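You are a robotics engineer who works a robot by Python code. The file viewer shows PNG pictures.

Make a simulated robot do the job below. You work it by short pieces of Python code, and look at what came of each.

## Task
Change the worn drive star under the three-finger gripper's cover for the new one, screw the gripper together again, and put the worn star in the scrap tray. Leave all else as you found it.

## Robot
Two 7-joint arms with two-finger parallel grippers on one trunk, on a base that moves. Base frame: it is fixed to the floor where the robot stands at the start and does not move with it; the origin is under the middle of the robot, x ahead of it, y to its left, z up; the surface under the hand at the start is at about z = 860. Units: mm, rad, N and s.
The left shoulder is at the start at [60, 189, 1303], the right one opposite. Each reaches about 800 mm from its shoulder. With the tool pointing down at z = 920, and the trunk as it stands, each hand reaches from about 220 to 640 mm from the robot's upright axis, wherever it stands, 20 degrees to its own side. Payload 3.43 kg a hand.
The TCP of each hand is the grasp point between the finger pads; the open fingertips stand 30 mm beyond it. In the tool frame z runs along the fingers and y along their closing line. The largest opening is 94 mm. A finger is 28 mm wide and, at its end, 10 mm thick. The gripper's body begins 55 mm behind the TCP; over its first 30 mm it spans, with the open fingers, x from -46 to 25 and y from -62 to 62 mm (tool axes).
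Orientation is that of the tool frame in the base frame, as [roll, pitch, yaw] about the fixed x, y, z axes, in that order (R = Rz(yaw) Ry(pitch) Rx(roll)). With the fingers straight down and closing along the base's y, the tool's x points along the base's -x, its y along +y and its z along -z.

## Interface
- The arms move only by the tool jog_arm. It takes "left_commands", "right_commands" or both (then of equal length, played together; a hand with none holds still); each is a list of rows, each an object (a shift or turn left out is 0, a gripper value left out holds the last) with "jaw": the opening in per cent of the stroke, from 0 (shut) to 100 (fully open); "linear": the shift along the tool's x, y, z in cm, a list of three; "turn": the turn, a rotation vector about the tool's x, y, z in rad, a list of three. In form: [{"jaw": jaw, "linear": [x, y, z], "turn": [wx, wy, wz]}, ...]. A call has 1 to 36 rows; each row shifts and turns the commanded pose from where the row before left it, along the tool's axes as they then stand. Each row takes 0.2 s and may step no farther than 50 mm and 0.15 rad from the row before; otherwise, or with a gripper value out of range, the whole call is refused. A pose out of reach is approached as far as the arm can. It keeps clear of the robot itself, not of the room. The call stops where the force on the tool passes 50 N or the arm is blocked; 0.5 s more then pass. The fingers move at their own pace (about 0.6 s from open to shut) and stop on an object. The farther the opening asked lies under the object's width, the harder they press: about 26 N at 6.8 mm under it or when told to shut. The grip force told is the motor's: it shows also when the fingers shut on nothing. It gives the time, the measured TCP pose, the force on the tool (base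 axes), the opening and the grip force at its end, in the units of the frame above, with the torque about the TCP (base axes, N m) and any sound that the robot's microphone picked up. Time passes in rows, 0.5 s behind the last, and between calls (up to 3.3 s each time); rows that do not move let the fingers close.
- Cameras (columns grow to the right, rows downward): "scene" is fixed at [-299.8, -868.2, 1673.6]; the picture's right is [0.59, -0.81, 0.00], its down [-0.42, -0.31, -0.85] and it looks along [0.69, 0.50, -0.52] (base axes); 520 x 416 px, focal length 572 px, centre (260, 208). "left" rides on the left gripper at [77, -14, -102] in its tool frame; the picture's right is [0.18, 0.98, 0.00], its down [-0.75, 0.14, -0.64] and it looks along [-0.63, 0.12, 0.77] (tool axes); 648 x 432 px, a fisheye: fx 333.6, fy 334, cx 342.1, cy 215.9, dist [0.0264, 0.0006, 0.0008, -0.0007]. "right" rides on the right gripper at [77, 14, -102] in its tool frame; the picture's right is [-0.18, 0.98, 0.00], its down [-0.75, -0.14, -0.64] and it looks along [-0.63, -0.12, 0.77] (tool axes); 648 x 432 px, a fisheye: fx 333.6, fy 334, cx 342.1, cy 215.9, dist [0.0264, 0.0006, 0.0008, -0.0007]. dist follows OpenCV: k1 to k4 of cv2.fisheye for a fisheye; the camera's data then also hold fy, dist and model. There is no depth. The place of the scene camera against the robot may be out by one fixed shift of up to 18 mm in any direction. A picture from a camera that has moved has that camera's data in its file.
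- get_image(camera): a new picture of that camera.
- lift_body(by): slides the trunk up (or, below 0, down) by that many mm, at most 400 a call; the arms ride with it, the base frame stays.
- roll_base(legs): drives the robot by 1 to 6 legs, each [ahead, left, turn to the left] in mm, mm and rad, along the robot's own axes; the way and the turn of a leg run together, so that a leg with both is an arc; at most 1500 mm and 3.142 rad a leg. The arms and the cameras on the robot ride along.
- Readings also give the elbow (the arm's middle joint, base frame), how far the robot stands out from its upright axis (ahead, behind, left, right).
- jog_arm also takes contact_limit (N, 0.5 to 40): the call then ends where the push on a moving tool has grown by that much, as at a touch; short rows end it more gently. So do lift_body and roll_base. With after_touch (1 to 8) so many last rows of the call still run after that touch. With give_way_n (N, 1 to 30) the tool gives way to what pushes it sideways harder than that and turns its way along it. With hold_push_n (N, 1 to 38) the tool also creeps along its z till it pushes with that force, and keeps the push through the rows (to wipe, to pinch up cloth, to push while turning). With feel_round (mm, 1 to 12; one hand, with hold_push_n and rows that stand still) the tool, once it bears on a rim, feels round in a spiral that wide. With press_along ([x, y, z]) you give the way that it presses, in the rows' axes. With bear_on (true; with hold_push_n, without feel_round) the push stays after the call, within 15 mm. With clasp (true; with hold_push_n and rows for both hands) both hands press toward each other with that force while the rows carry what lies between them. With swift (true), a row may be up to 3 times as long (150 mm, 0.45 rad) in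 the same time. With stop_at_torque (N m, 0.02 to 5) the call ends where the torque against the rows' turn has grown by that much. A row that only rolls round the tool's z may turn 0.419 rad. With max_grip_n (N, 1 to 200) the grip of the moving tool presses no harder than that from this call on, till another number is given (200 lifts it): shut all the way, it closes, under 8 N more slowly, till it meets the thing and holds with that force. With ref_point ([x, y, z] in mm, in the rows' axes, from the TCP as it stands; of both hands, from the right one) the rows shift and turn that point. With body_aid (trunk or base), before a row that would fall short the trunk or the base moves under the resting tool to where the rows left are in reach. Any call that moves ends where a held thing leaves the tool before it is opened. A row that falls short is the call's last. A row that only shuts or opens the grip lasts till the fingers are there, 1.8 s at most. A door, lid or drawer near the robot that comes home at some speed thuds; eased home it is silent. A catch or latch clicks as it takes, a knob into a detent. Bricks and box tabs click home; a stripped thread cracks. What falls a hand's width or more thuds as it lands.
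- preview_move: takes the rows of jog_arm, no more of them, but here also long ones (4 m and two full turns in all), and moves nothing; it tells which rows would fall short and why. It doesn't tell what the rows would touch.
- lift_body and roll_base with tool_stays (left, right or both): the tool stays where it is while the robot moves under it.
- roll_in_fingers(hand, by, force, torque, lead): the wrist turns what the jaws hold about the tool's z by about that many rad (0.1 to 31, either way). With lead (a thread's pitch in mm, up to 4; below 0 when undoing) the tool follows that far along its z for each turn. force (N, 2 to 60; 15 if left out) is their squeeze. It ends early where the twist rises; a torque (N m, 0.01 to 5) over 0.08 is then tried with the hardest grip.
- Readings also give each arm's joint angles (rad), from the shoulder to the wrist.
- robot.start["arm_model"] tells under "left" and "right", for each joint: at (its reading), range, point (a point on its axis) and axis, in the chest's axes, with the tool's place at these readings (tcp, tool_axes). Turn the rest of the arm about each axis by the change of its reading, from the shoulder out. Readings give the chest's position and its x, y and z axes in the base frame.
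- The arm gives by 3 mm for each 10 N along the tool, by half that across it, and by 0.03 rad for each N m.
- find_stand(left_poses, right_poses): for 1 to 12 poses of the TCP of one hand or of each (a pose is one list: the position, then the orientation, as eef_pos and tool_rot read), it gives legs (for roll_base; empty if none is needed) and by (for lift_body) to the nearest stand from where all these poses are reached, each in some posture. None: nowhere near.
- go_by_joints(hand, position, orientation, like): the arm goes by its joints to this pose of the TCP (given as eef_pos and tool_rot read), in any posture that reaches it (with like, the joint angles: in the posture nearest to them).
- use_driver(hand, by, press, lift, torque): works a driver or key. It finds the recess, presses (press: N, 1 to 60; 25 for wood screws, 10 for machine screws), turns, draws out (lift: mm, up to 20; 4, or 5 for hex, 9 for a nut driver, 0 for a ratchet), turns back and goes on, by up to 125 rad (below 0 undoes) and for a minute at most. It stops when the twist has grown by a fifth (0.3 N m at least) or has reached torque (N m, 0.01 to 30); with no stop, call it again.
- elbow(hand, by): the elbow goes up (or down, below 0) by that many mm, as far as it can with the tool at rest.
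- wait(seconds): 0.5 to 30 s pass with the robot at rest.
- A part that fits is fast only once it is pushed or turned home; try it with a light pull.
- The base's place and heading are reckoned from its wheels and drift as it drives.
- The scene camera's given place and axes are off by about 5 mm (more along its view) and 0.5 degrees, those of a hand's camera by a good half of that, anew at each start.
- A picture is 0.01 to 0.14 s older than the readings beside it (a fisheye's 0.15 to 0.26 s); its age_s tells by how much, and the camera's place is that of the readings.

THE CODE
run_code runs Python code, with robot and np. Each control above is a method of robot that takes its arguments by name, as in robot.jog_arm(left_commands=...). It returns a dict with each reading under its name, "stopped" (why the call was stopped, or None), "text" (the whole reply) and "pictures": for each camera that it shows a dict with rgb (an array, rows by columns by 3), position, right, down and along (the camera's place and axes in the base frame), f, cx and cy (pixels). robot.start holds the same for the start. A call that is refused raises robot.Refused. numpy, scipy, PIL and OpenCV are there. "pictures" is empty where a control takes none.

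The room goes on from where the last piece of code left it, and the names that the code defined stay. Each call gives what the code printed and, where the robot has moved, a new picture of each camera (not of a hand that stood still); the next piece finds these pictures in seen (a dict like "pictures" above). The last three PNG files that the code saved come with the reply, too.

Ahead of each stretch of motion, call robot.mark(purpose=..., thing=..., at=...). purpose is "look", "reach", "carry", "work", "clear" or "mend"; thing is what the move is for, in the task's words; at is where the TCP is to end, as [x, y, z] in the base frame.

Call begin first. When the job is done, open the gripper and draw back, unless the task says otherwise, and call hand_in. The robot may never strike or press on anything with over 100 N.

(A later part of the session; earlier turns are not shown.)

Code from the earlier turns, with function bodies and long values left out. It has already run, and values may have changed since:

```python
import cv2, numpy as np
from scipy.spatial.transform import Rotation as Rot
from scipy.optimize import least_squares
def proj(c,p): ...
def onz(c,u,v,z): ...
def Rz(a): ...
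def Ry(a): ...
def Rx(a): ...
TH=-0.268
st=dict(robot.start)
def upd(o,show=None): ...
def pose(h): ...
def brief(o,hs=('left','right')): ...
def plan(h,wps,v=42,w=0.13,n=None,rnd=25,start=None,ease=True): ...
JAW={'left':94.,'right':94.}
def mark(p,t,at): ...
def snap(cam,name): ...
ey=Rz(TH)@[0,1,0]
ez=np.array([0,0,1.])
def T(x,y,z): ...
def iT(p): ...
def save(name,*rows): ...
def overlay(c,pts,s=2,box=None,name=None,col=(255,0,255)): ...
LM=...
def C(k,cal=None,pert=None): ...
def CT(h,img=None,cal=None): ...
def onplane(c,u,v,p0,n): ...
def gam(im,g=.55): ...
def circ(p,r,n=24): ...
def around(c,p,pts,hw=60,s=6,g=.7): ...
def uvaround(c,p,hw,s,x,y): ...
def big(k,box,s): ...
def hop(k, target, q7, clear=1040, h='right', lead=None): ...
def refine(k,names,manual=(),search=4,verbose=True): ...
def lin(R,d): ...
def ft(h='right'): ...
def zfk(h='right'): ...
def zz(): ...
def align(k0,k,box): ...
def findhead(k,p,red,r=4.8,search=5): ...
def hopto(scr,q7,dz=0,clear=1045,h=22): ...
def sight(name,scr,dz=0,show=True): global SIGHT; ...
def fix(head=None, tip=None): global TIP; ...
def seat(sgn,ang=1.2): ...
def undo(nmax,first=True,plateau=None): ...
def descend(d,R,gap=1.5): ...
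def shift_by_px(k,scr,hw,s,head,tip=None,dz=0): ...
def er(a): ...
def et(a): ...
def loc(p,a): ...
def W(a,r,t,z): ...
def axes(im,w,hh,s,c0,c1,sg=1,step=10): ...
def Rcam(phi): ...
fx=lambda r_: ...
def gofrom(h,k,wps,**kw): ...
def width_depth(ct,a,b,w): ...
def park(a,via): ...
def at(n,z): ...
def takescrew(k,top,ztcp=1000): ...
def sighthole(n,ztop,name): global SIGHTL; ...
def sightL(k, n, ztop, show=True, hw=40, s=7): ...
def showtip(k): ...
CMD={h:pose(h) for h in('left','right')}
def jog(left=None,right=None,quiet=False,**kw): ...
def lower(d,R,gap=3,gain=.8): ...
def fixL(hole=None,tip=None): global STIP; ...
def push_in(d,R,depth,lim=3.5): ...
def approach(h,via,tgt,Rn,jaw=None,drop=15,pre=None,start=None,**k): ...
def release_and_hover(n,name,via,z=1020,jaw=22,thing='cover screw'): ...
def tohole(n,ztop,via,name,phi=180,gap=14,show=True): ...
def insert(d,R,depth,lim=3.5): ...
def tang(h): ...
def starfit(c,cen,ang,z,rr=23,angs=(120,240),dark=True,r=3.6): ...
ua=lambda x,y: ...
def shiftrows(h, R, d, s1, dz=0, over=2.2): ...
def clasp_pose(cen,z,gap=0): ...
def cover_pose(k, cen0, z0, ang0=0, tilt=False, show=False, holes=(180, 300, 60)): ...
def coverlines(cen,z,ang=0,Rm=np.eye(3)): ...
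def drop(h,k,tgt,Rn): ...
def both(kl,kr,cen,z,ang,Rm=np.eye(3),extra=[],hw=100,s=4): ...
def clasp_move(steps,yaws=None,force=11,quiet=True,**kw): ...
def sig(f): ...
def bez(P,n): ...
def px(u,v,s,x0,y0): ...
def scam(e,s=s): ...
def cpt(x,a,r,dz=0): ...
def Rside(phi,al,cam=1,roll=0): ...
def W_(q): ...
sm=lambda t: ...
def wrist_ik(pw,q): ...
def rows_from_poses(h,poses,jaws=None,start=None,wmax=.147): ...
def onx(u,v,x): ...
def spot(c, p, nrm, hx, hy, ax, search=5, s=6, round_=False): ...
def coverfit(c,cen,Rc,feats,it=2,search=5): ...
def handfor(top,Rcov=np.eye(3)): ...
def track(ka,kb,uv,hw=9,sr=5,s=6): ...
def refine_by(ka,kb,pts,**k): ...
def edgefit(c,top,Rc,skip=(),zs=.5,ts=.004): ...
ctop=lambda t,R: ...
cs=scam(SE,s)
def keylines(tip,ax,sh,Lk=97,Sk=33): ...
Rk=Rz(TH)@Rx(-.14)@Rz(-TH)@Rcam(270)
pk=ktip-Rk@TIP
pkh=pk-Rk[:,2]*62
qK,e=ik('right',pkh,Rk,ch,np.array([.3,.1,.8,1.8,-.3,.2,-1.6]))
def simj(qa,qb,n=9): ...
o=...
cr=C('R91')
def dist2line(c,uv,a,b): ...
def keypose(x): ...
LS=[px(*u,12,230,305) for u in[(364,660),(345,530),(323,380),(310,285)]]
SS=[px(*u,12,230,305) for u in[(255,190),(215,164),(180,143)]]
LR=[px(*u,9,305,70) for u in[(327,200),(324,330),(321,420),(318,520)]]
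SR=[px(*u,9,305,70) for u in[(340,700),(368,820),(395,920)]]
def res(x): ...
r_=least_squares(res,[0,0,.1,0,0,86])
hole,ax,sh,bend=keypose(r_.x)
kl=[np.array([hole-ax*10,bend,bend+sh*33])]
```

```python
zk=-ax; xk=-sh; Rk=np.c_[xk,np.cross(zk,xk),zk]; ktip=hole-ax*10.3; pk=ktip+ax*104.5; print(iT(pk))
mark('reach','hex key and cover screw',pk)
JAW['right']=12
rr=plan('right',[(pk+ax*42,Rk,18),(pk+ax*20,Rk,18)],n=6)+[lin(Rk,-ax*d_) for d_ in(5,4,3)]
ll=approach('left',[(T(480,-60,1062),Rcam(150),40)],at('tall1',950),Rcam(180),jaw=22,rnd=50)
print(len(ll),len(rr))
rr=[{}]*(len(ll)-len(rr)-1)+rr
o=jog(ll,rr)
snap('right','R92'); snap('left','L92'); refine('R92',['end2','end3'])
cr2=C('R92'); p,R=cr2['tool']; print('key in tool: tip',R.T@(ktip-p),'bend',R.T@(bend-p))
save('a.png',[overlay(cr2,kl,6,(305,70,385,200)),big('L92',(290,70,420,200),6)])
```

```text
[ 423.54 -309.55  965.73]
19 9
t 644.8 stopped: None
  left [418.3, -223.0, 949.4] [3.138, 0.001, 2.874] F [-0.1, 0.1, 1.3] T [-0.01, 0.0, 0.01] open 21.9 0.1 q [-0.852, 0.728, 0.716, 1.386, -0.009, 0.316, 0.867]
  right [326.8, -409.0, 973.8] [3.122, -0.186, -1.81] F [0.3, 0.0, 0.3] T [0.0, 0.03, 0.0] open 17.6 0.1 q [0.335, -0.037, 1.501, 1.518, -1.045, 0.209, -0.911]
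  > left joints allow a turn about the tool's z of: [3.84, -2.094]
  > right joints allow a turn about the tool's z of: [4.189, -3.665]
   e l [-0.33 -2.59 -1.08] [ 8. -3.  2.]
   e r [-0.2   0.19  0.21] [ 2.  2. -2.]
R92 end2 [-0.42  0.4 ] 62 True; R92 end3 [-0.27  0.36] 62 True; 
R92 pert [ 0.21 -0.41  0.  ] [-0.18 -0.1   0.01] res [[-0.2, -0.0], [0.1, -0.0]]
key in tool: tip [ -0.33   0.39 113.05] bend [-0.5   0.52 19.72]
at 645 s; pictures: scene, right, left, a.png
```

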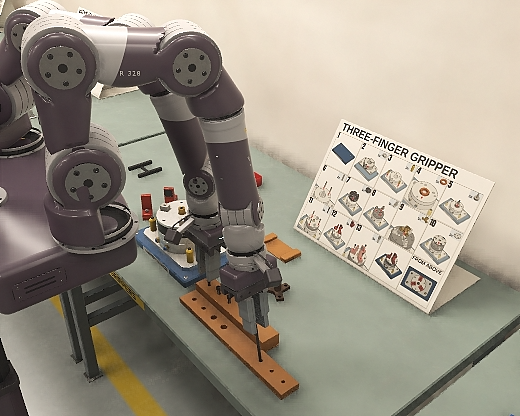

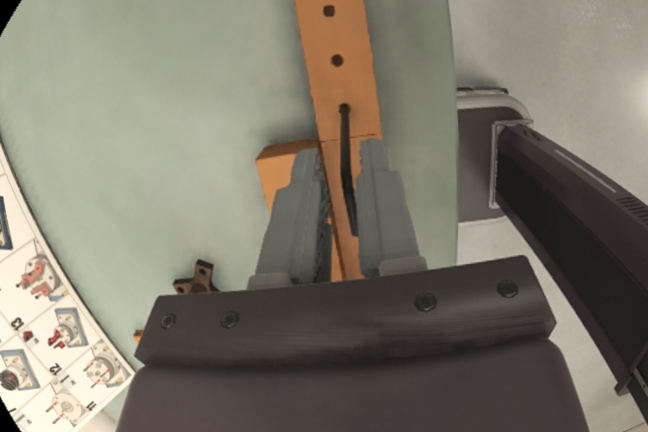

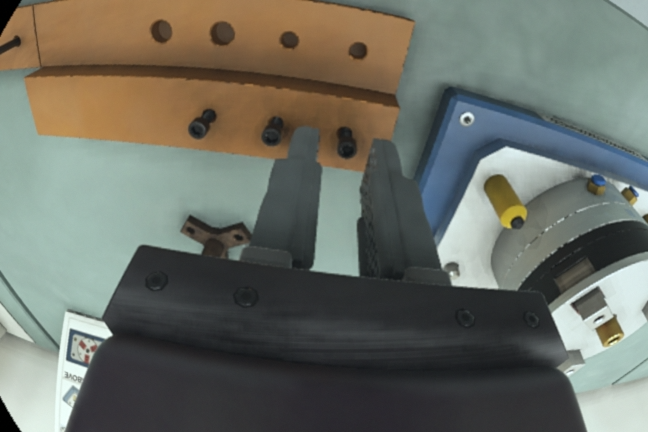

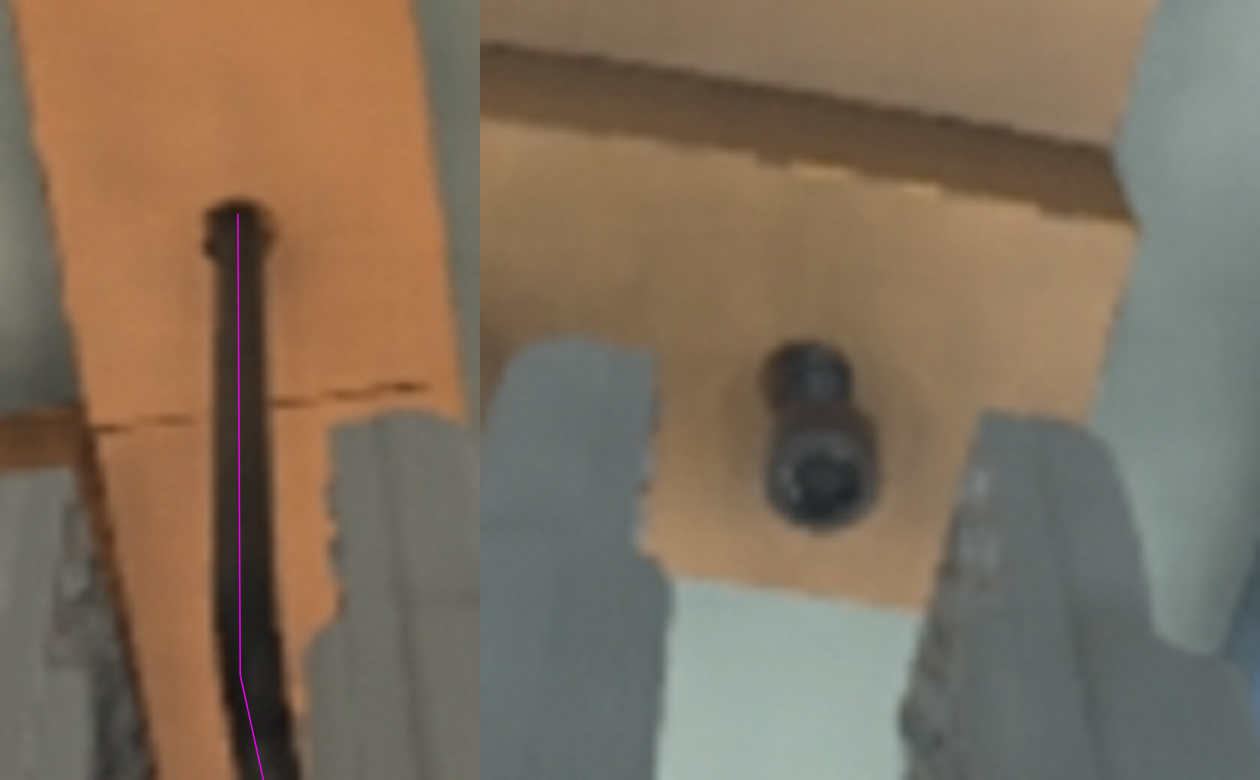

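```python
refine('L92',['B2','end1'],search=3,verbose=True) if False else refine('L92',['B2','nutR'])
cl=C('L92')
e1=px(163,137,12,230,305)
save('a.png',[overlay(cr2,kl,8,(325,165,385,255)),overlay(cl,kl,12,(0,20,60,80))])
top=sightL('L92','tall1',908,show=False)
save('b.png',around(cl,top,[circ(top,4.55),circ(top-[0,0,5.5],4.55),circ(LM['tall1'],3.2)],30,9))
```

```text
L92 B2 [-0.08  0.54] 42 True; L92 nutR [-1.61 -1.82] 57 True; 
L92 pert [-0.2  -0.53  0.72] [-0.08 -0.05  0.2 ] res [[-0.4, -0.3], [1.5, 2.0]]
head vs map [0.78 1.39] in tool [-0.8   2.6  42.33] lean [0.99 3.11]
at 645 s; pictures: a.png, b.png
```

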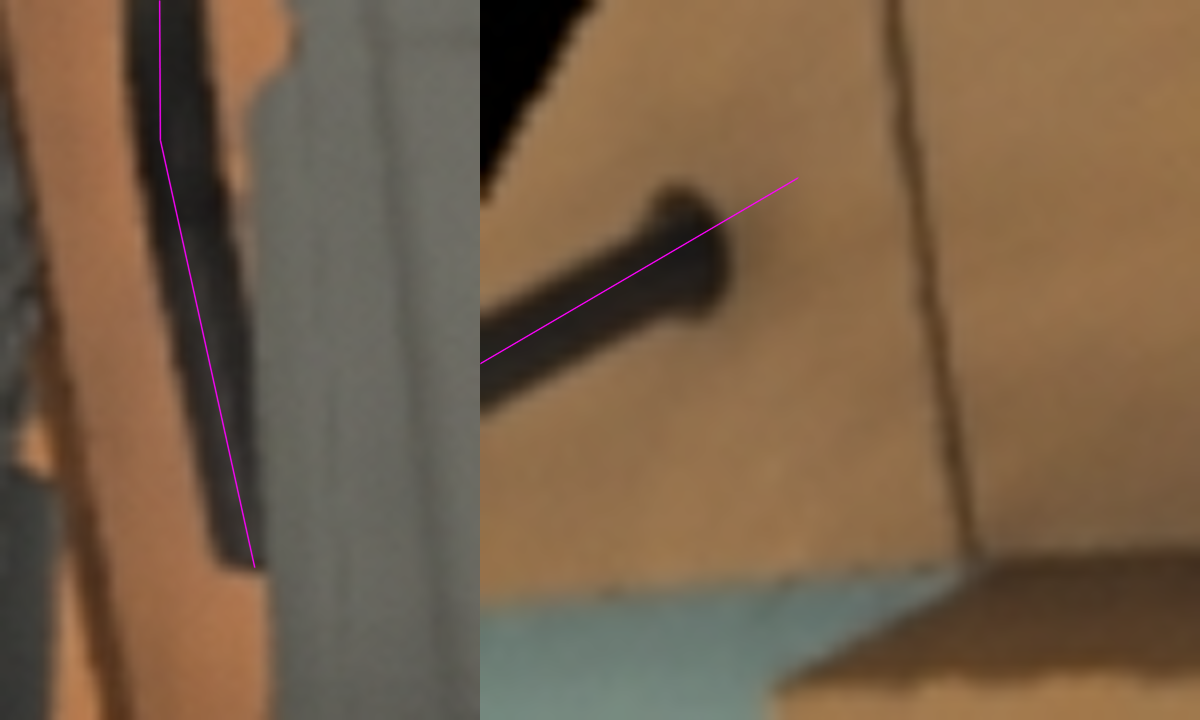

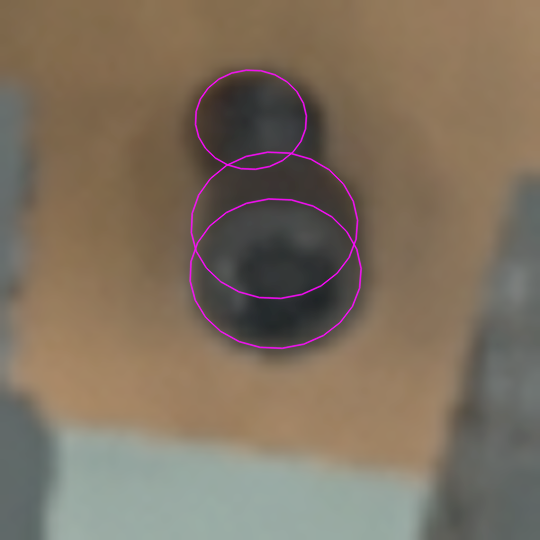

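```python
pl,Rl=C('L92')['tool']; pr,Rr=C('R92')['tool']
tg=np.r_[(top[:2]*.7+LM['tall1'][:2]*.3),931.5]; d=tg-pl; print(iT(d))
ll=[dict(lin(Rl,[d[0],d[1],d[2]*.2]),jaw=19/.94),lin(Rl,[0,0,d[2]*.4]),lin(Rl,[0,0,d[2]*.28]),lin(Rl,[0,0,d[2]*.12]),{},{'jaw':0},{},{}]
d=pk-pr; print(Rr.T@d)
rr=[lin(Rr,d*.45),lin(Rr,d*.35),lin(Rr,d*.2),{},{},{'jaw':0},{},{}]
o=jog(ll,rr,quiet=True); ft('left'); ft('right')
snap('right','R93'); snap('left','L93')
save('a.png',[big('R93',(305,70,385,200),6),big('L93',(290,90,420,220),6)])
```

```text
[  0.6    2.32 -18.82]
[-0.52  0.54  8.55]
   e l [-0.8  -2.05 -0.35] [ 3. -9.  1.]
   e r [ 1.45  0.33 -0.4 ] [ 2.  1. -3.]
   F tool [-0.36 -0.94  0.  ] T tool [ 0.04 -0.04  0.02] q7 0.866 z 931.3 open 9.2
   F tool [-0.47 -0.61  0.  ] T tool [-0.02 -0.02 -0.03] q7 -0.801 z 964.7 open 4.3
at 647 s; pictures: scene, right, left, a.png
```

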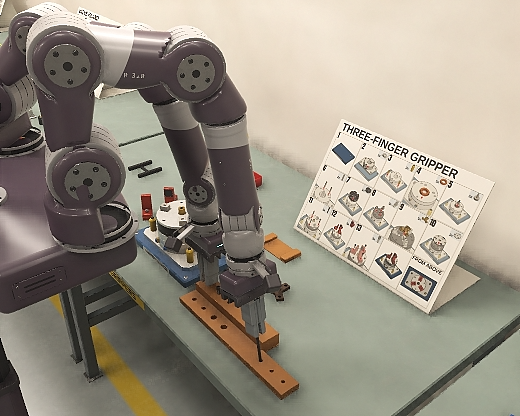

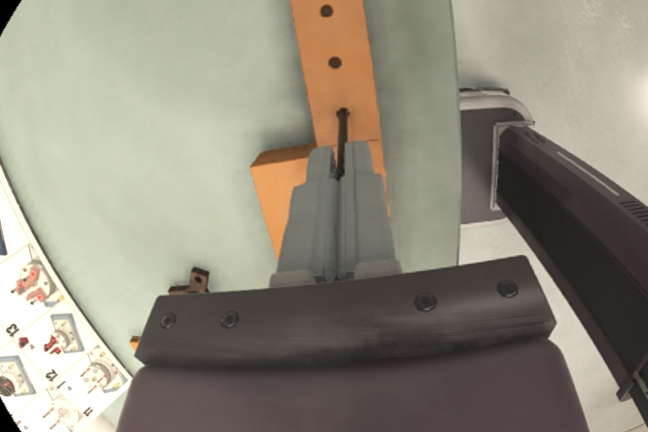

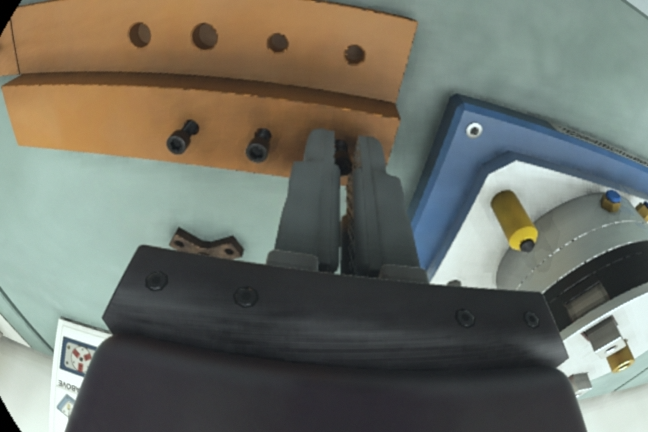

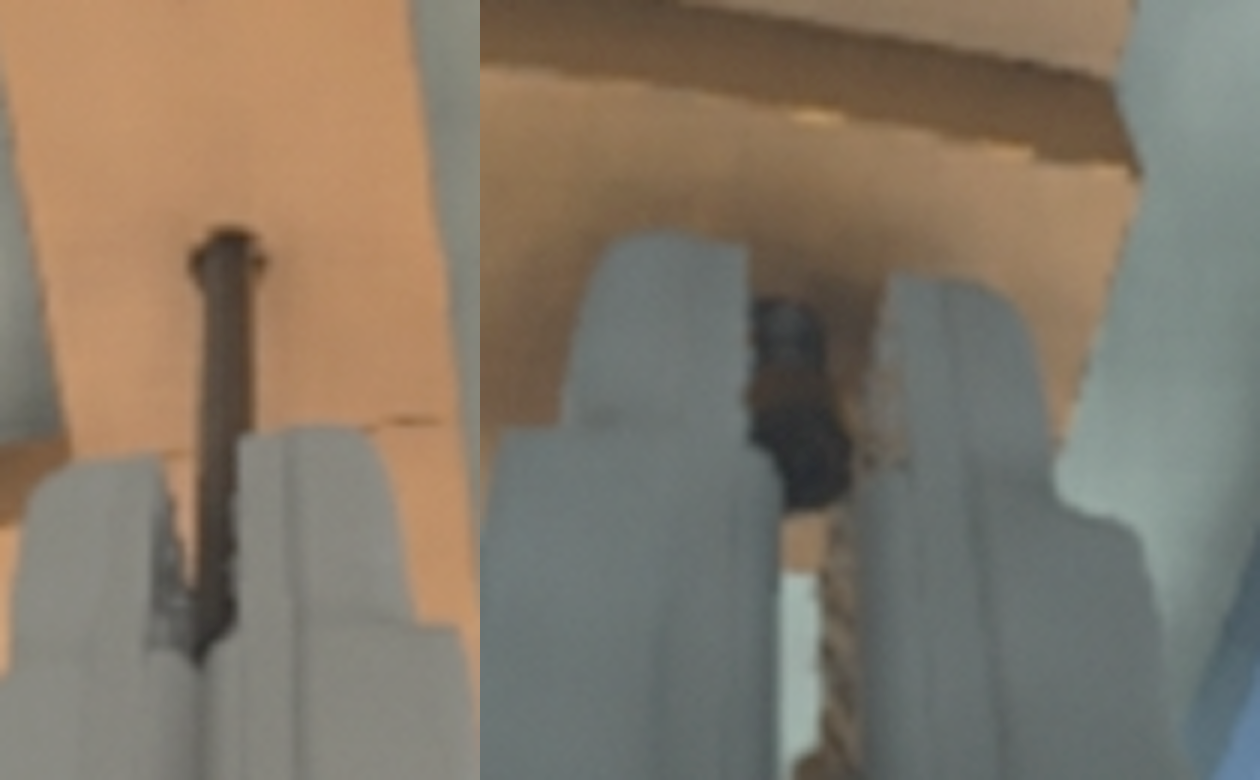

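```python
pl,Rl=pose('left'); pr,Rr=pose('right')
refine('R93',['end2','end3'],verbose=False); p,R=C('R93')['tool']; TIP=np.array([0,0,(p[2]-863)/-R[2,2]]); print('TIP z',TIP)
STIP=np.array([0,.3,pl[2]-908+45.6]); print(STIP)
mark('carry','cover screw',at('cN',1000))
o=jog([lin(Rl,[0,0,3]),lin(Rl,[0,0,5]),lin(Rl,[0,0,6])],[lin(Rr,ax*3),lin(Rr,ax*5),lin(Rr,ax*6)],contact_limit=6,quiet=True); print(o['stopped']); ft('left'); ft('right')
if o['stopped'] is None:
    pl,Rl=pose('left'); pr,Rr=pose('right')
    Rn=Rcam(180); tgt=at('cN',967.8+14)-Rn@STIP
    pre=[lin(Rl,[0,0,10]),lin(Rl,[0,0,14])]
    ll=approach('left',[(np.r_[pl[:2],1085],Rn)],tgt,Rn,rnd=45,pre=pre,start=(pl+[0,0,24],Rl))
    rr=plan('right',[(pr+ax*14,Rr,None),(T(440,-350,1030),Rr,None)],v=18,rnd=10)
    o=jog(ll,rr,quiet=True)
    d,R=sighthole('cN',967.8,'94'); snap('right','R94')
    save('b.png',gam(overlay(CT('right','R94'),[TIP,np.array([TIP,[0,0,11]])],10,(315,90,375,160))))
```

```text
TIP z [  0.    0.  103.2]
[ 0.   0.3 68.9]
   e l [-0.58 -1.07 -1.15] [ 4. -7.  1.]
   e r [-0.01  1.68 -0.24] [-0.  1.  1.]
None
   F tool [-0.53 -1.52 -0.9 ] T tool [ 0.04 -0.04 -0.  ] q7 0.869 z 944.5 open 9.2
   F tool [0.52 0.36 0.51] T tool [-0.01  0.   -0.02] q7 -0.815 z 978.6 open 4.3
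   e l [-0.71 -1.67  0.54] [ 2. -2. -2.]
   e r [1.67 1.13 0.86] [-2. -0. -2.]
hole-tip [ -1.2   -1.   -14.91] score 98 vs map [-1.28 -1.24] lean [-5.35 -2.88]
at 651 s; pictures: scene, right, left, a.png, b.png
```

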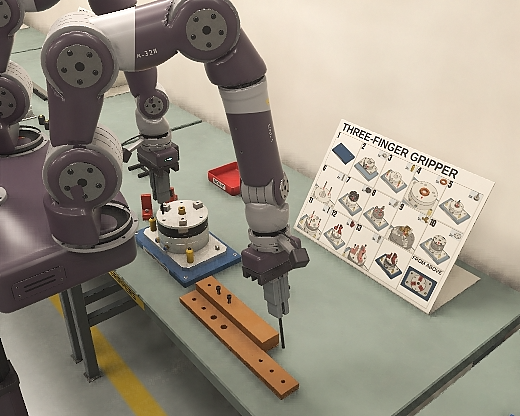

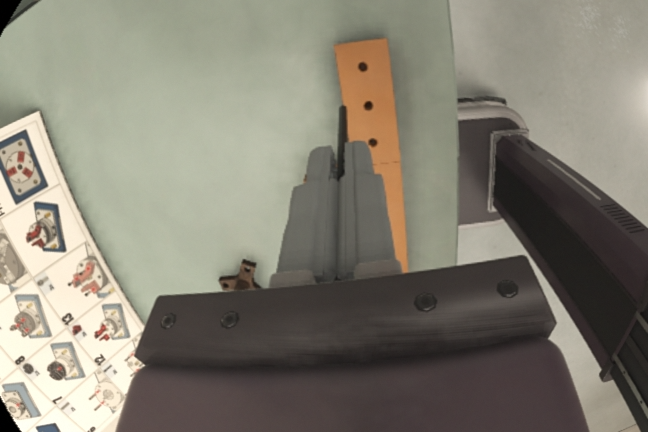

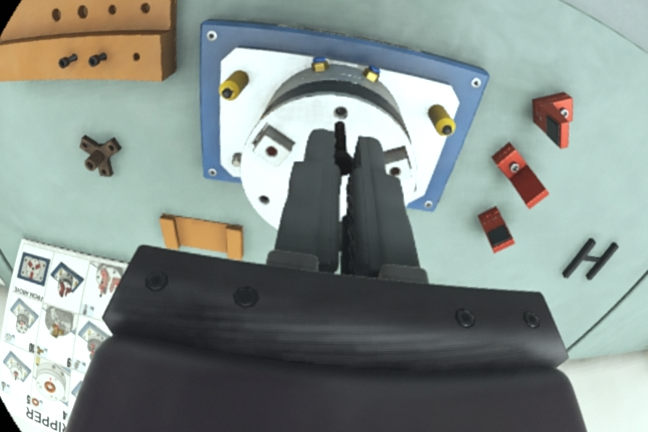

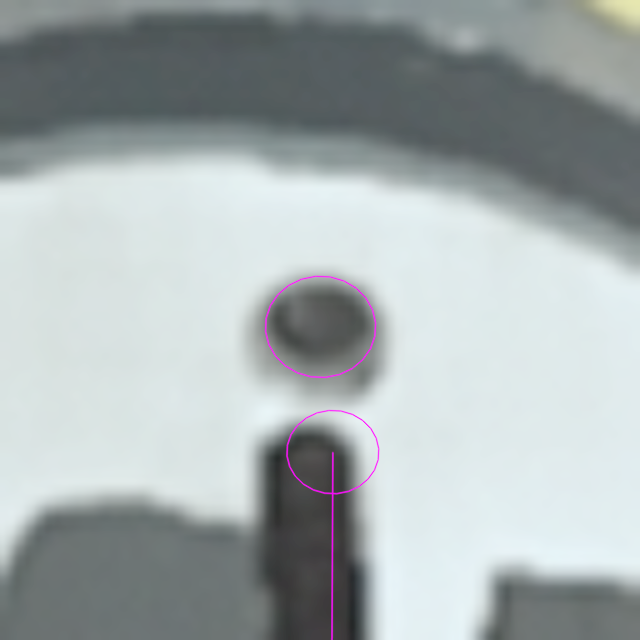

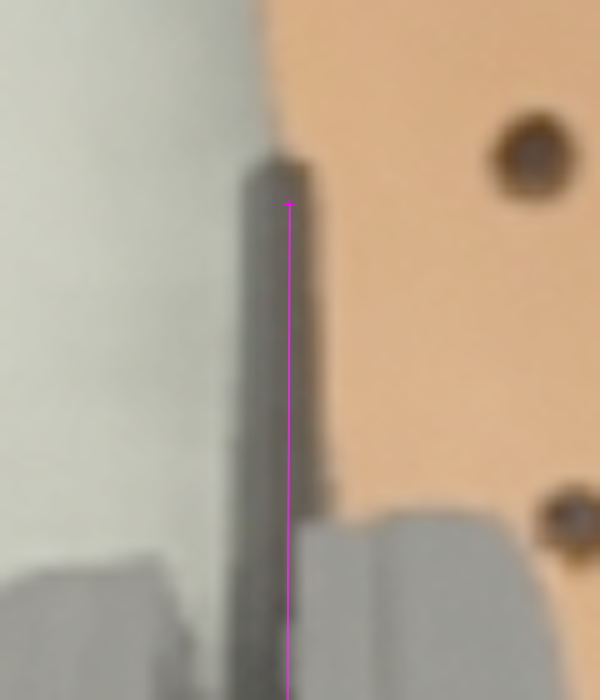

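```python
TIP=onplane(CT('right','R94'),*px(278,190,10,315,90),np.array([0,0,TIP[2]]),ez); print('TIP',TIP)
d,R=fixL(hole=(322,335),tip=(305,467))
o=insert(d,R,38.5)
```

```text
TIP [  1.14  -0.53 103.2 ]
STIP [-1.17 -1.   68.9 ] hole-tip [ -1.87   0.5  -14.91]
   e l [-0.96 -1.19 -0.25] [ 2. -2. -2.]
insert: stopped in row 9 (le of 9
   F tool [ 0.61 -0.06 -0.2 ] T tool [-0.01 -0.01  0.02] q7 0.356 z 1002.9 open 8.6
tip z 933.9978407768759
at 654 s; pictures: scene, left
```

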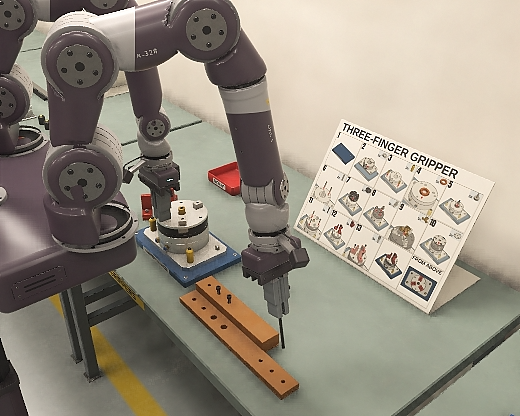

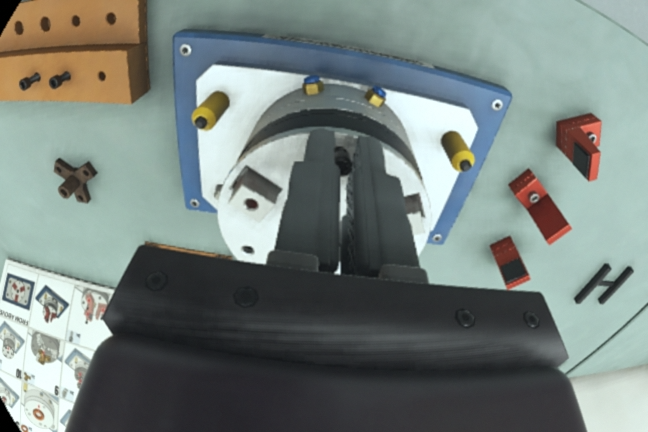

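```python
def next_from_rack(n,name,jaw=22):
    p,R=pose('left'); mark('clear','cover screw',p+[0,0,40]); JAW['left']=jaw
    rows=approach('left',[(p+[0,0,48],R),(at(n,1045)+ey*25,Rcam(180))],at(n,950),Rcam(180),pre=[{'jaw':jaw/.94}],rnd=35)
    mark('reach','cover screw',at(n,931.5))
    o=jog(left=rows,quiet=True); k='L'+name; snap('left',k); refine(k,['B2'],verbose=False)
    top=sightL(k,n,908,show=False); c=C(k)
    save('a.png',[around(c,top,[circ(top,4.55),circ(top-[0,0,5.5],4.55),circ(LM[n],3.2)],30,9),around(c,at('cN',975),[circ(at('cN',976.8),4.5),circ(at('cN',967.8),3.5)],30,9)])
    return top
top=next_from_rack('tall2','95')
```

```text
e l [-0.2  -0.94  1.9 ] [1. 3. 0.]
head vs map [-0.4   1.39] in tool [ 1.54  3.15 43.22] lean [-3.08  0.16]
at 657 s; pictures: scene, left, a.png
```

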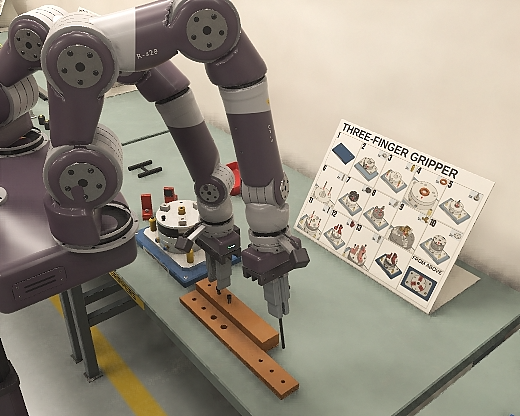

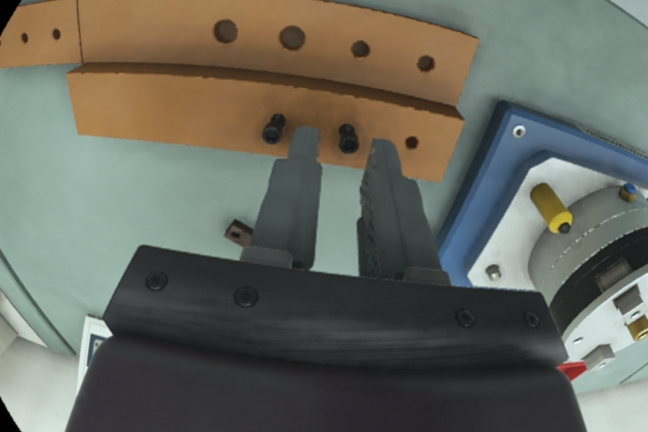

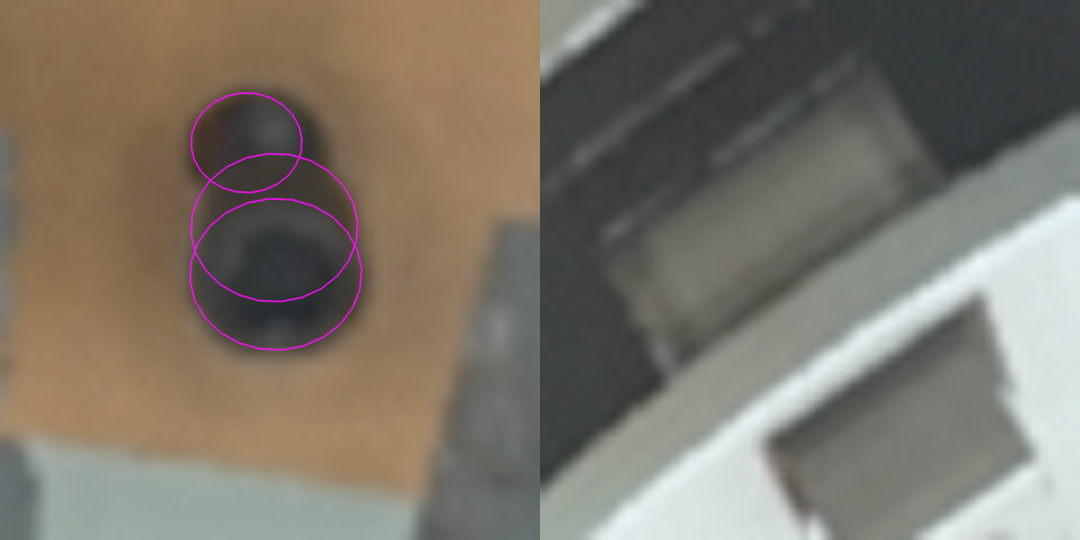

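```python
def screw_to(k,top,n0,n,name):
    global STIP
    pl,Rl=C(k)['tool']; tg=np.r_[(top[:2]*.7+LM[n0][:2]*.3),931.5]; d=tg-pl
    ll=[dict(lin(Rl,[d[0],d[1],d[2]*.2]),jaw=19/.94),lin(Rl,[0,0,d[2]*.4]),lin(Rl,[0,0,d[2]*.28]),lin(Rl,[0,0,d[2]*.12]),{'jaw':0},{}]
    o=jog(ll,quiet=True); ft('left'); pl,Rl=pose('left')
    if not 8<st['left_opening']<10: print('grip?'); return None,None
    STIP=np.array([0,-.3,pl[2]-908+45.6]); mark('carry','cover screw',at(n,1000))
    o=jog([lin(Rl,[0,0,3]),lin(Rl,[0,0,5]),lin(Rl,[0,0,6])],contact_limit=6,quiet=True)
    if o['stopped']: print(o['stopped']); return None,None
    pl,Rl=pose('left'); Rn=Rcam(180); tgt=at(n,967.8+14)-Rn@STIP
    ll=approach('left',[(np.r_[pl[:2],1085],Rn)],tgt,Rn,rnd=45,pre=[lin(Rl,[0,0,10]),lin(Rl,[0,0,14])],start=(pl+[0,0,24],Rl))
    o=jog(ll,quiet=True)
    return sighthole(n,967.8,name)
d,R=screw_to('L95',top,'tall2','cL','96')
c=C('L96'); save('b.png',around(c,at('cN',975),[circ(at('cN',976.8),4.5),circ(at('cN',967.8),3.5)],25,10))
```

```text
e l [ 2.27 -0.39  1.32] [ 5.  5. -2.]
   F tool [ 0.65 -0.28 -0.2 ] T tool [-0.    0.03 -0.01] q7 0.906 z 931.6 open 8.4
   e l [ 1.69 -1.88  0.62] [ 7.  5. -2.]
   e l [-0.52 -2.53  1.14] [1. 2. 6.]
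hole-tip [  0.49  -1.83 -12.64] score 124 vs map [-2.53 -1.6 ] lean [ 2.49 -5.54]
at 664 s; pictures: scene, left, a.png, b.png
```

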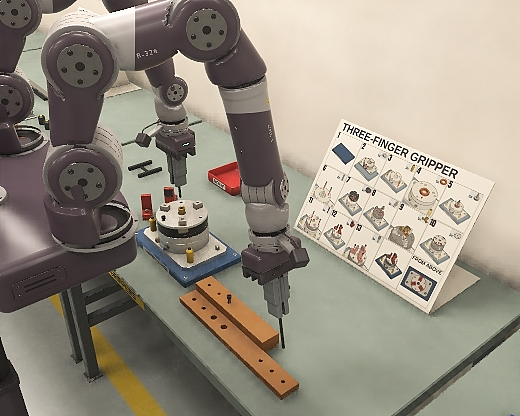

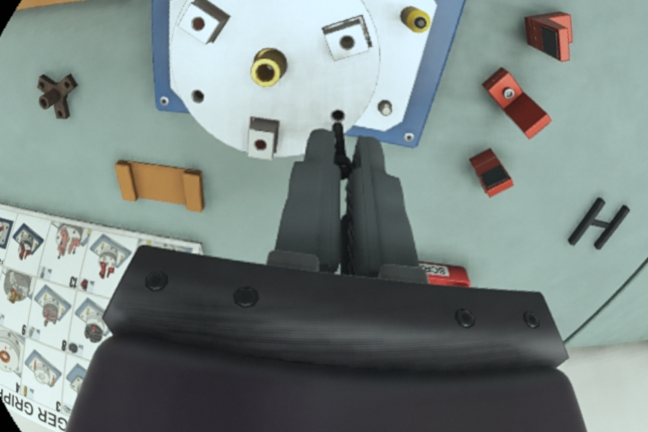

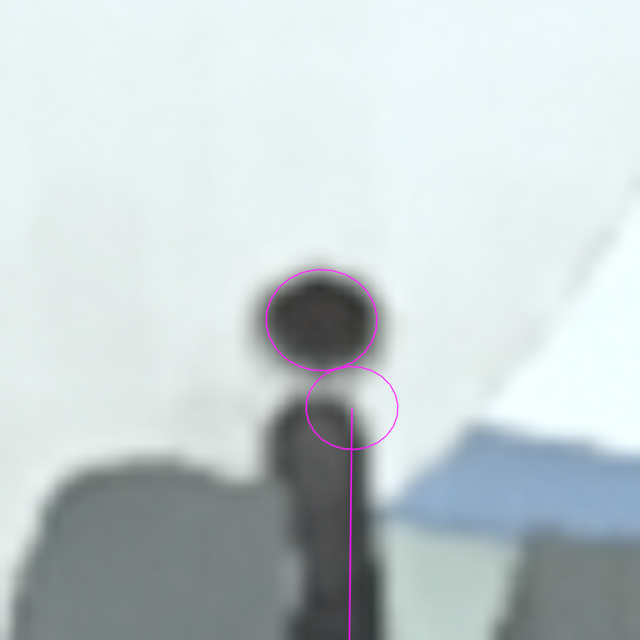

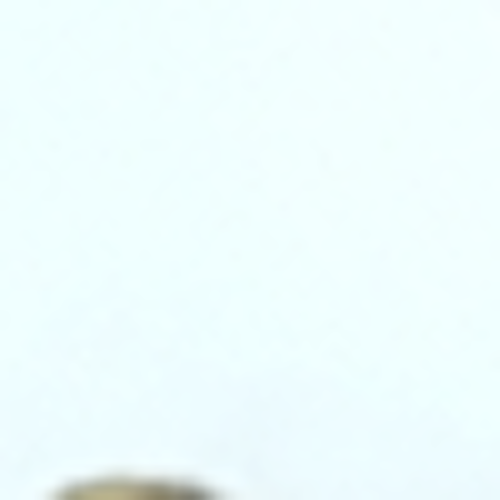

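```python
k,q=SIGHTL; c=C(k); uh=uvaround(c,q,32,10,322,326); ut=uvaround(c,q,32,10,315,436)
refine(k,['bL','bR','bF','B3','B4'],search=5)
def aimL(k,uh,ut,ztop=967.8):
    global STIP
    c=C(k); p,R=c['tool']; STIP=onplane(CT('left'),*ut,np.array([0,0,STIP[2]]),ez); q=onz(c,*uh,ztop); d=q-(p+R@STIP)
    print('STIP',STIP,'hole',iT(q),'hole-tip',iT(d)); return d,R
d,R=aimL(k,uh,ut)
def insert2(d,R,depth,lim=3.5,back=.8):
    # as insert, and the hand moves over the hole once the tip is in
    h=-d[2]-2.5; n=int(np.ceil((depth+2.5)/5)); sh=(R@STIP)*[1,1,0]*back
    o=jog(left=[lin(R,[d[0],d[1],-h*.25]),lin(R,[0,0,-h*.45]),lin(R,[0,0,-h*.3])],quiet=True)
    o=jog(left=[lin(R,np.array([0,0,-(depth+2.5)/n])+(sh/(n-3) if 2<=i<n-1 else 0)) for i in range(n)],contact_limit=lim,quiet=True); print('insert:',o['stopped'] and o['stopped'][:20],'of',n); ft('left')
    p,R=pose('left'); print('tip z',(p+R@STIP)[2]); return o
o=insert2(d,R,38.5)
```

```text
L96 bL [-0.88 -1.21] 141 True; L96 bR [-1.4  -0.37] 140 True; L96 bF [-1.74 -0.74] 131 True; L96 B3 [-1.35 -0.07] 33 True; L96 B4 [-1.23 -0.89] 32 True; 
L96 pert [1.15 0.69 1.05] [-0.79  0.37  0.25] res [[0.6, -0.3], [-0.1, 0.5], [0.0, 0.3], [-0.1, -0.1], [-0.2, -0.1]]
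STIP [-2.04 -1.95 69.2 ] hole [536.11 117.91 967.8 ] hole-tip [ -0.75  -0.02 -13.7 ]
   e l [ 0.92 -0.97  2.45] [1. 2. 6.]
insert: stopped in row 4 (le of 9
   F tool [-0.36 -0.21  1.1 ] T tool [ 0.01  0.01 -0.  ] q7 0.197 z 1028.4 open 8.4
tip z 959.2230622069243
at 666 s; pictures: scene, left
```

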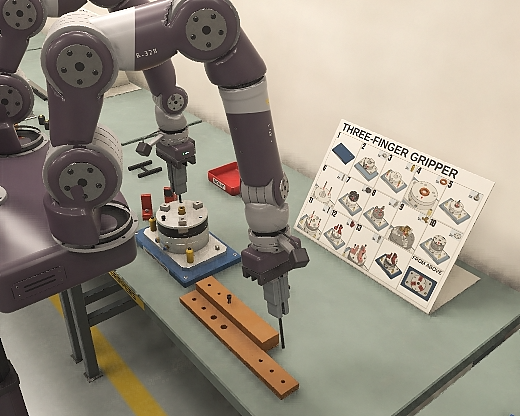

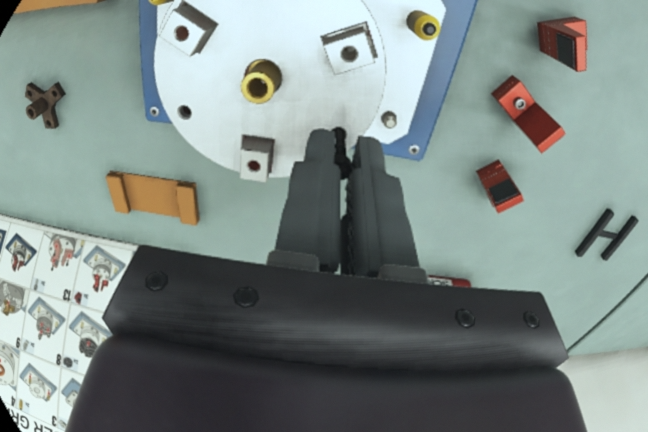

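```python
snap('left','L97'); refine('L97',['bL','bR','bF','B3','B4'],search=5); c=C('L97'); p,R=c['tool']
tip=p+R@STIP; print('tip vs gL',iT(tip-LM['gL']),'hand vs gL',iT(p-LM['gL']))
save('a.png',around(c,at('gL',967.8),[circ(at('gL',967.8),3.5),circ(T(536.1,117.9,967.8),3.5),circ(tip,2.5),np.array([tip,p+R@[0,0,26]])],25,14,.5))
```

```text
L97 bL [-0.43 -0.5 ] 128 True; L97 bR [-0.97 -0.02] 141 True; L97 bF [-1.03 -0.09] 128 True; L97 B3 [-0.28 -0.09] 32 True; L97 B4 [-0.68  0.11] 26 True; 
L97 pert [0.65 0.13 0.38] [-0.42  0.7  -0.22] res [[0.6, -0.4], [-0.1, 0.7], [-0.2, 0.3], [0.1, -0.4], [-0.5, -0.1]]
tip vs gL [-0.82 -1.24 -2.69] hand vs gL [-3.15  1.17 66.49]
at 666 s; pictures: a.png
```

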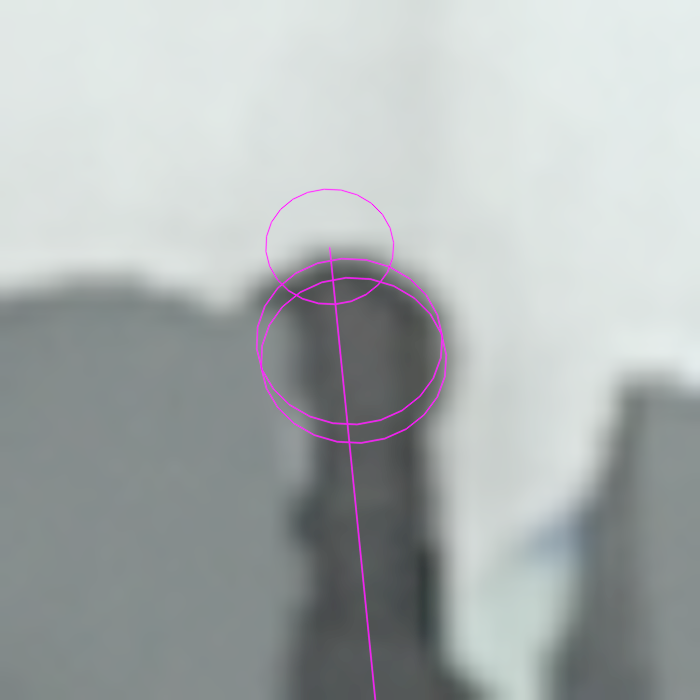

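```python
mark('mend','cover screw',at('cL',1002))
p,R=pose('left')
o=jog(left=[lin(R,T(1.2,1.5,1.0)),{}],quiet=True); ft('left')
o=jog(left=[lin(R,[0,0,-3]),lin(R,[0,0,-4])]+[lin(R,T(.3,-.5,-5))]*4+[lin(R,[0,0,-4.5])],contact_limit=3.5,quiet=True); print(o['stopped']); ft('left')
p,R=pose('left'); print('tip z',(p+R@STIP)[2])
```

```text
e l [ 1.09  0.37 -0.7 ] [-0.  2. -1.]
   F tool [-0.1   0.02 -0.3 ] T tool [0.05 0.05 0.04] q7 0.188 z 1028.7 open 8.4
stopped in row 7 (left hand): the force on the tool changed by as much as was asked; the commanded pose now lies on the row's line, as far along as the tool got
   F tool [ 1.15 -1.13  0.4 ] T tool [ 0.    0.05 -0.01] q7 0.195 z 999.5 open 8.3
tip z 930.3116798898913
at 669 s; pictures: scene, left
```

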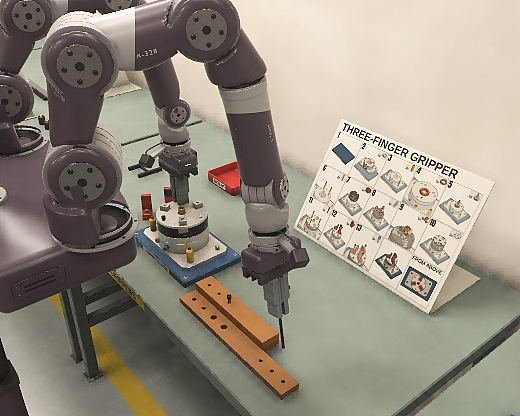

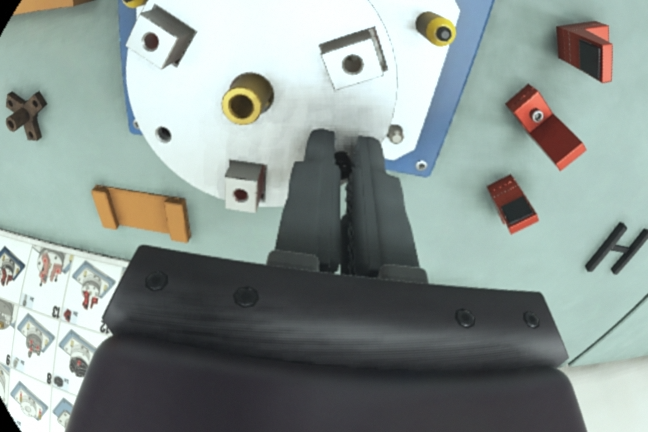

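```python
top=next_from_rack('tall3','98')
```

```text
e l [ 0.19 -0.14  0.1 ] [-3. -3. -2.]
head vs map [0.72 0.61] in tool [-0.92  1.24 41.93] lean [ 1.69 -3.69]
at 673 s; pictures: scene, left, a.png
```

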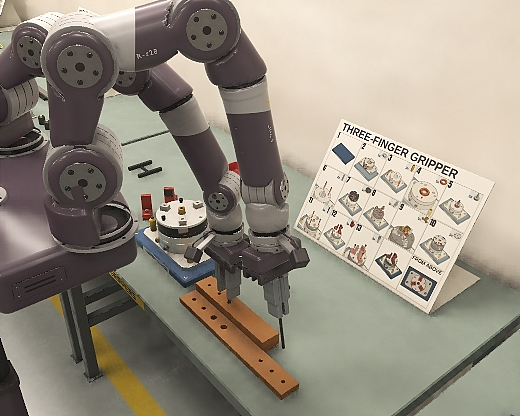

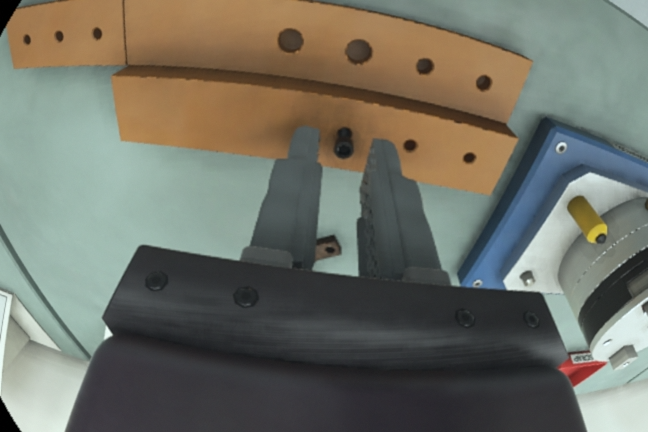

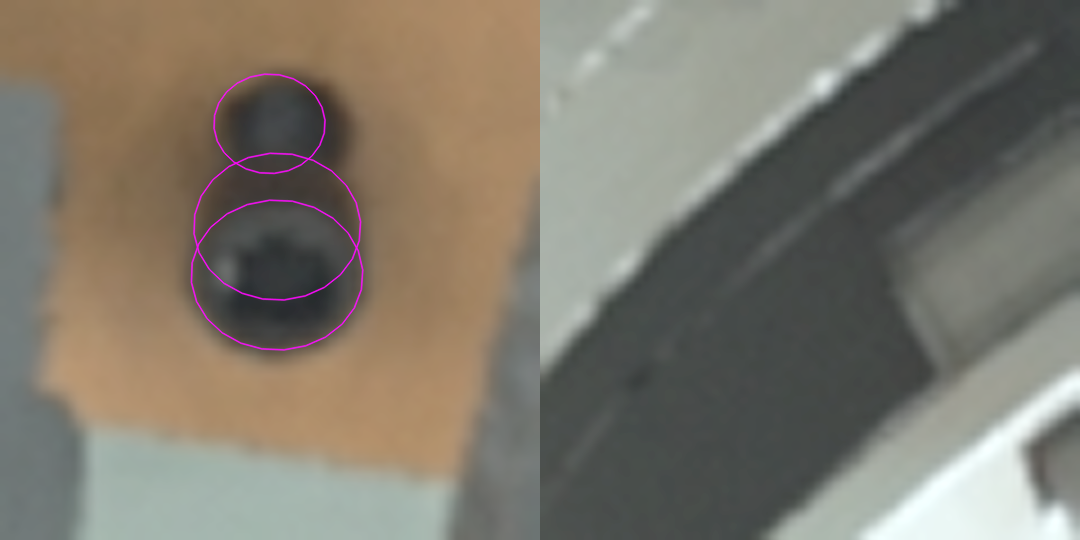

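```python
d,R=screw_to('L98',top,'tall3','cR','99')
k,q=SIGHTL; c0_=C(k)
refine(k,['bL','bR','bF','B3','B4'],search=5); c=C(k)
save('b.png',around(c,at('cL',975),[circ(at('cL',976.8),4.5),circ(at('cL',967.8),3.5)],25,10))
print('gR in crop',(proj(c,at('gR',967.8))-(np.round(proj(c0_,q))-32)+.5)*10)
```

```text
e l [-1.14 -1.59 -0.87] [-1.  1. -4.]
   F tool [0.15 0.17 1.  ] T tool [-0.01  0.   -0.01] q7 0.96 z 930.7 open 8.9
   e l [-1.81 -0.63 -1.77] [-3.  1. -4.]
   e l [ 0.45 -0.04 -2.18] [-3.  2. -7.]
hole-tip [ -1.55  -0.49 -13.95] score 114 vs map [-1.22 -0.41] lean [-2.39 -0.91]
L99 bL [ 0.36 -3.11] 144 True; L99 bR [-0.08 -1.19] 129 True; L99 bF [-1.77 -2.22] 138 True; L99 B3 [-0.79  0.54] 40 True; L99 B4 [-0.67 -2.69] 29 True; 
L99 pert [-0.4   1.    4.01] [-0.62  1.03  0.  ] res [[0.5, -0.4], [0.0, 0.3], [0.2, 0.5], [-0.4, -0.2], [-0.2, -0.3]]
gR in crop [323.22 325.88]
at 679 s; pictures: scene, left, a.png, b.png
```

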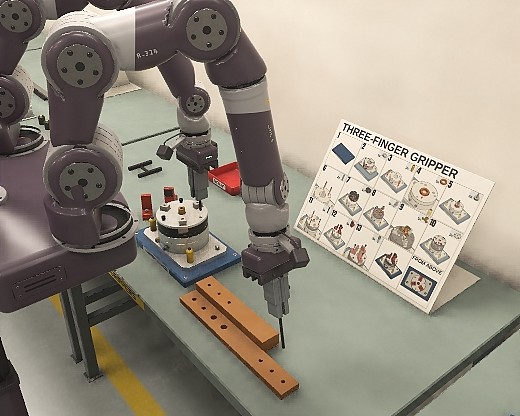

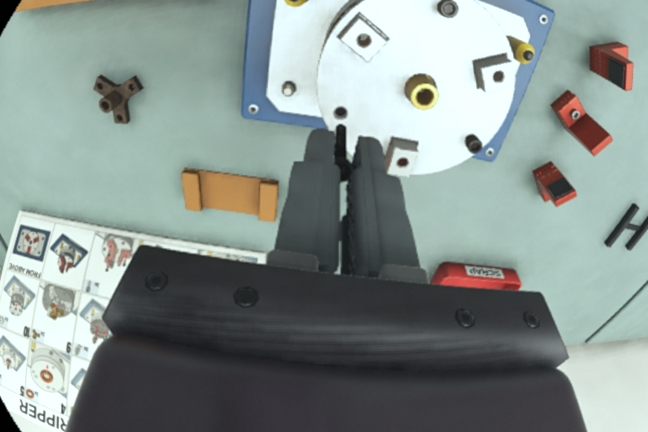

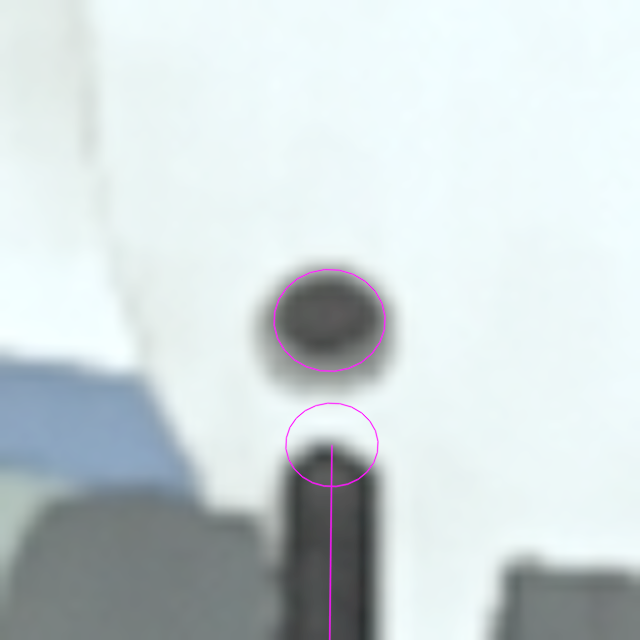

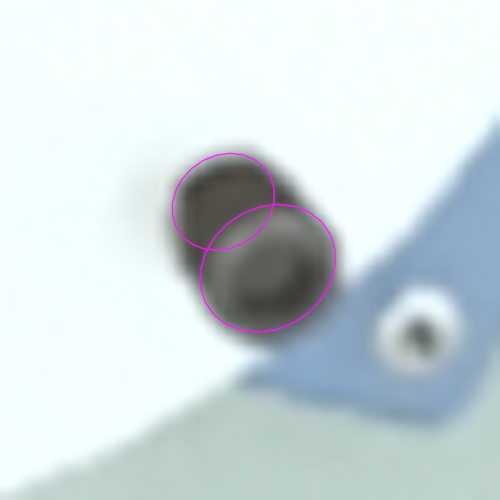

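```python
uh=uvaround(c0_,q,32,10,326,327); ut=uvaround(c0_,q,32,10,331,481)
d,R=aimL(k,uh,ut)
h=-d[2]-4
o=jog(left=[lin(R,[d[0],d[1],-h*.25]),lin(R,[0,0,-h*.45]),lin(R,[0,0,-h*.3]),{}],quiet=True)
snap('left','L100'); refine('L100',['bL','bR','bF','B3','B4'],search=5); c=C('L100'); p,R=c['tool']; tip=p+R@STIP; print('tip vs gR',iT(tip-LM['gR']))
save('a.png',around(c,at('gR',967.8),[circ(at('gR',967.8),3.5),circ(tip,2.5)],25,14,.5))
```

```text
STIP [-2.16  0.07 68.3 ] hole [536.97  34.32 967.8 ] hole-tip [ -1.66  -0.71 -17.95]
   e l [-1.48 -1.29 -0.42] [-3.  2. -7.]
L100 bL [ 0.24 -2.2 ] 145 True; L100 bR [-0.22 -1.15] 136 True; L100 bF [-1.2  -1.57] 126 True; L100 B3 [-0.06  0.07] 42 True; L100 B4 [-2.74 -4.1 ] 42 False; 
L100 pert [-0.14  0.86  2.25] [ 0.05  0.79 -0.46] res [[0.3, -0.5], [0.1, 0.4], [-0.1, 0.4], [-0.3, -0.5]]
tip vs gR [ 0.25 -0.14  9.72]
at 680 s; pictures: scene, left, a.png
```

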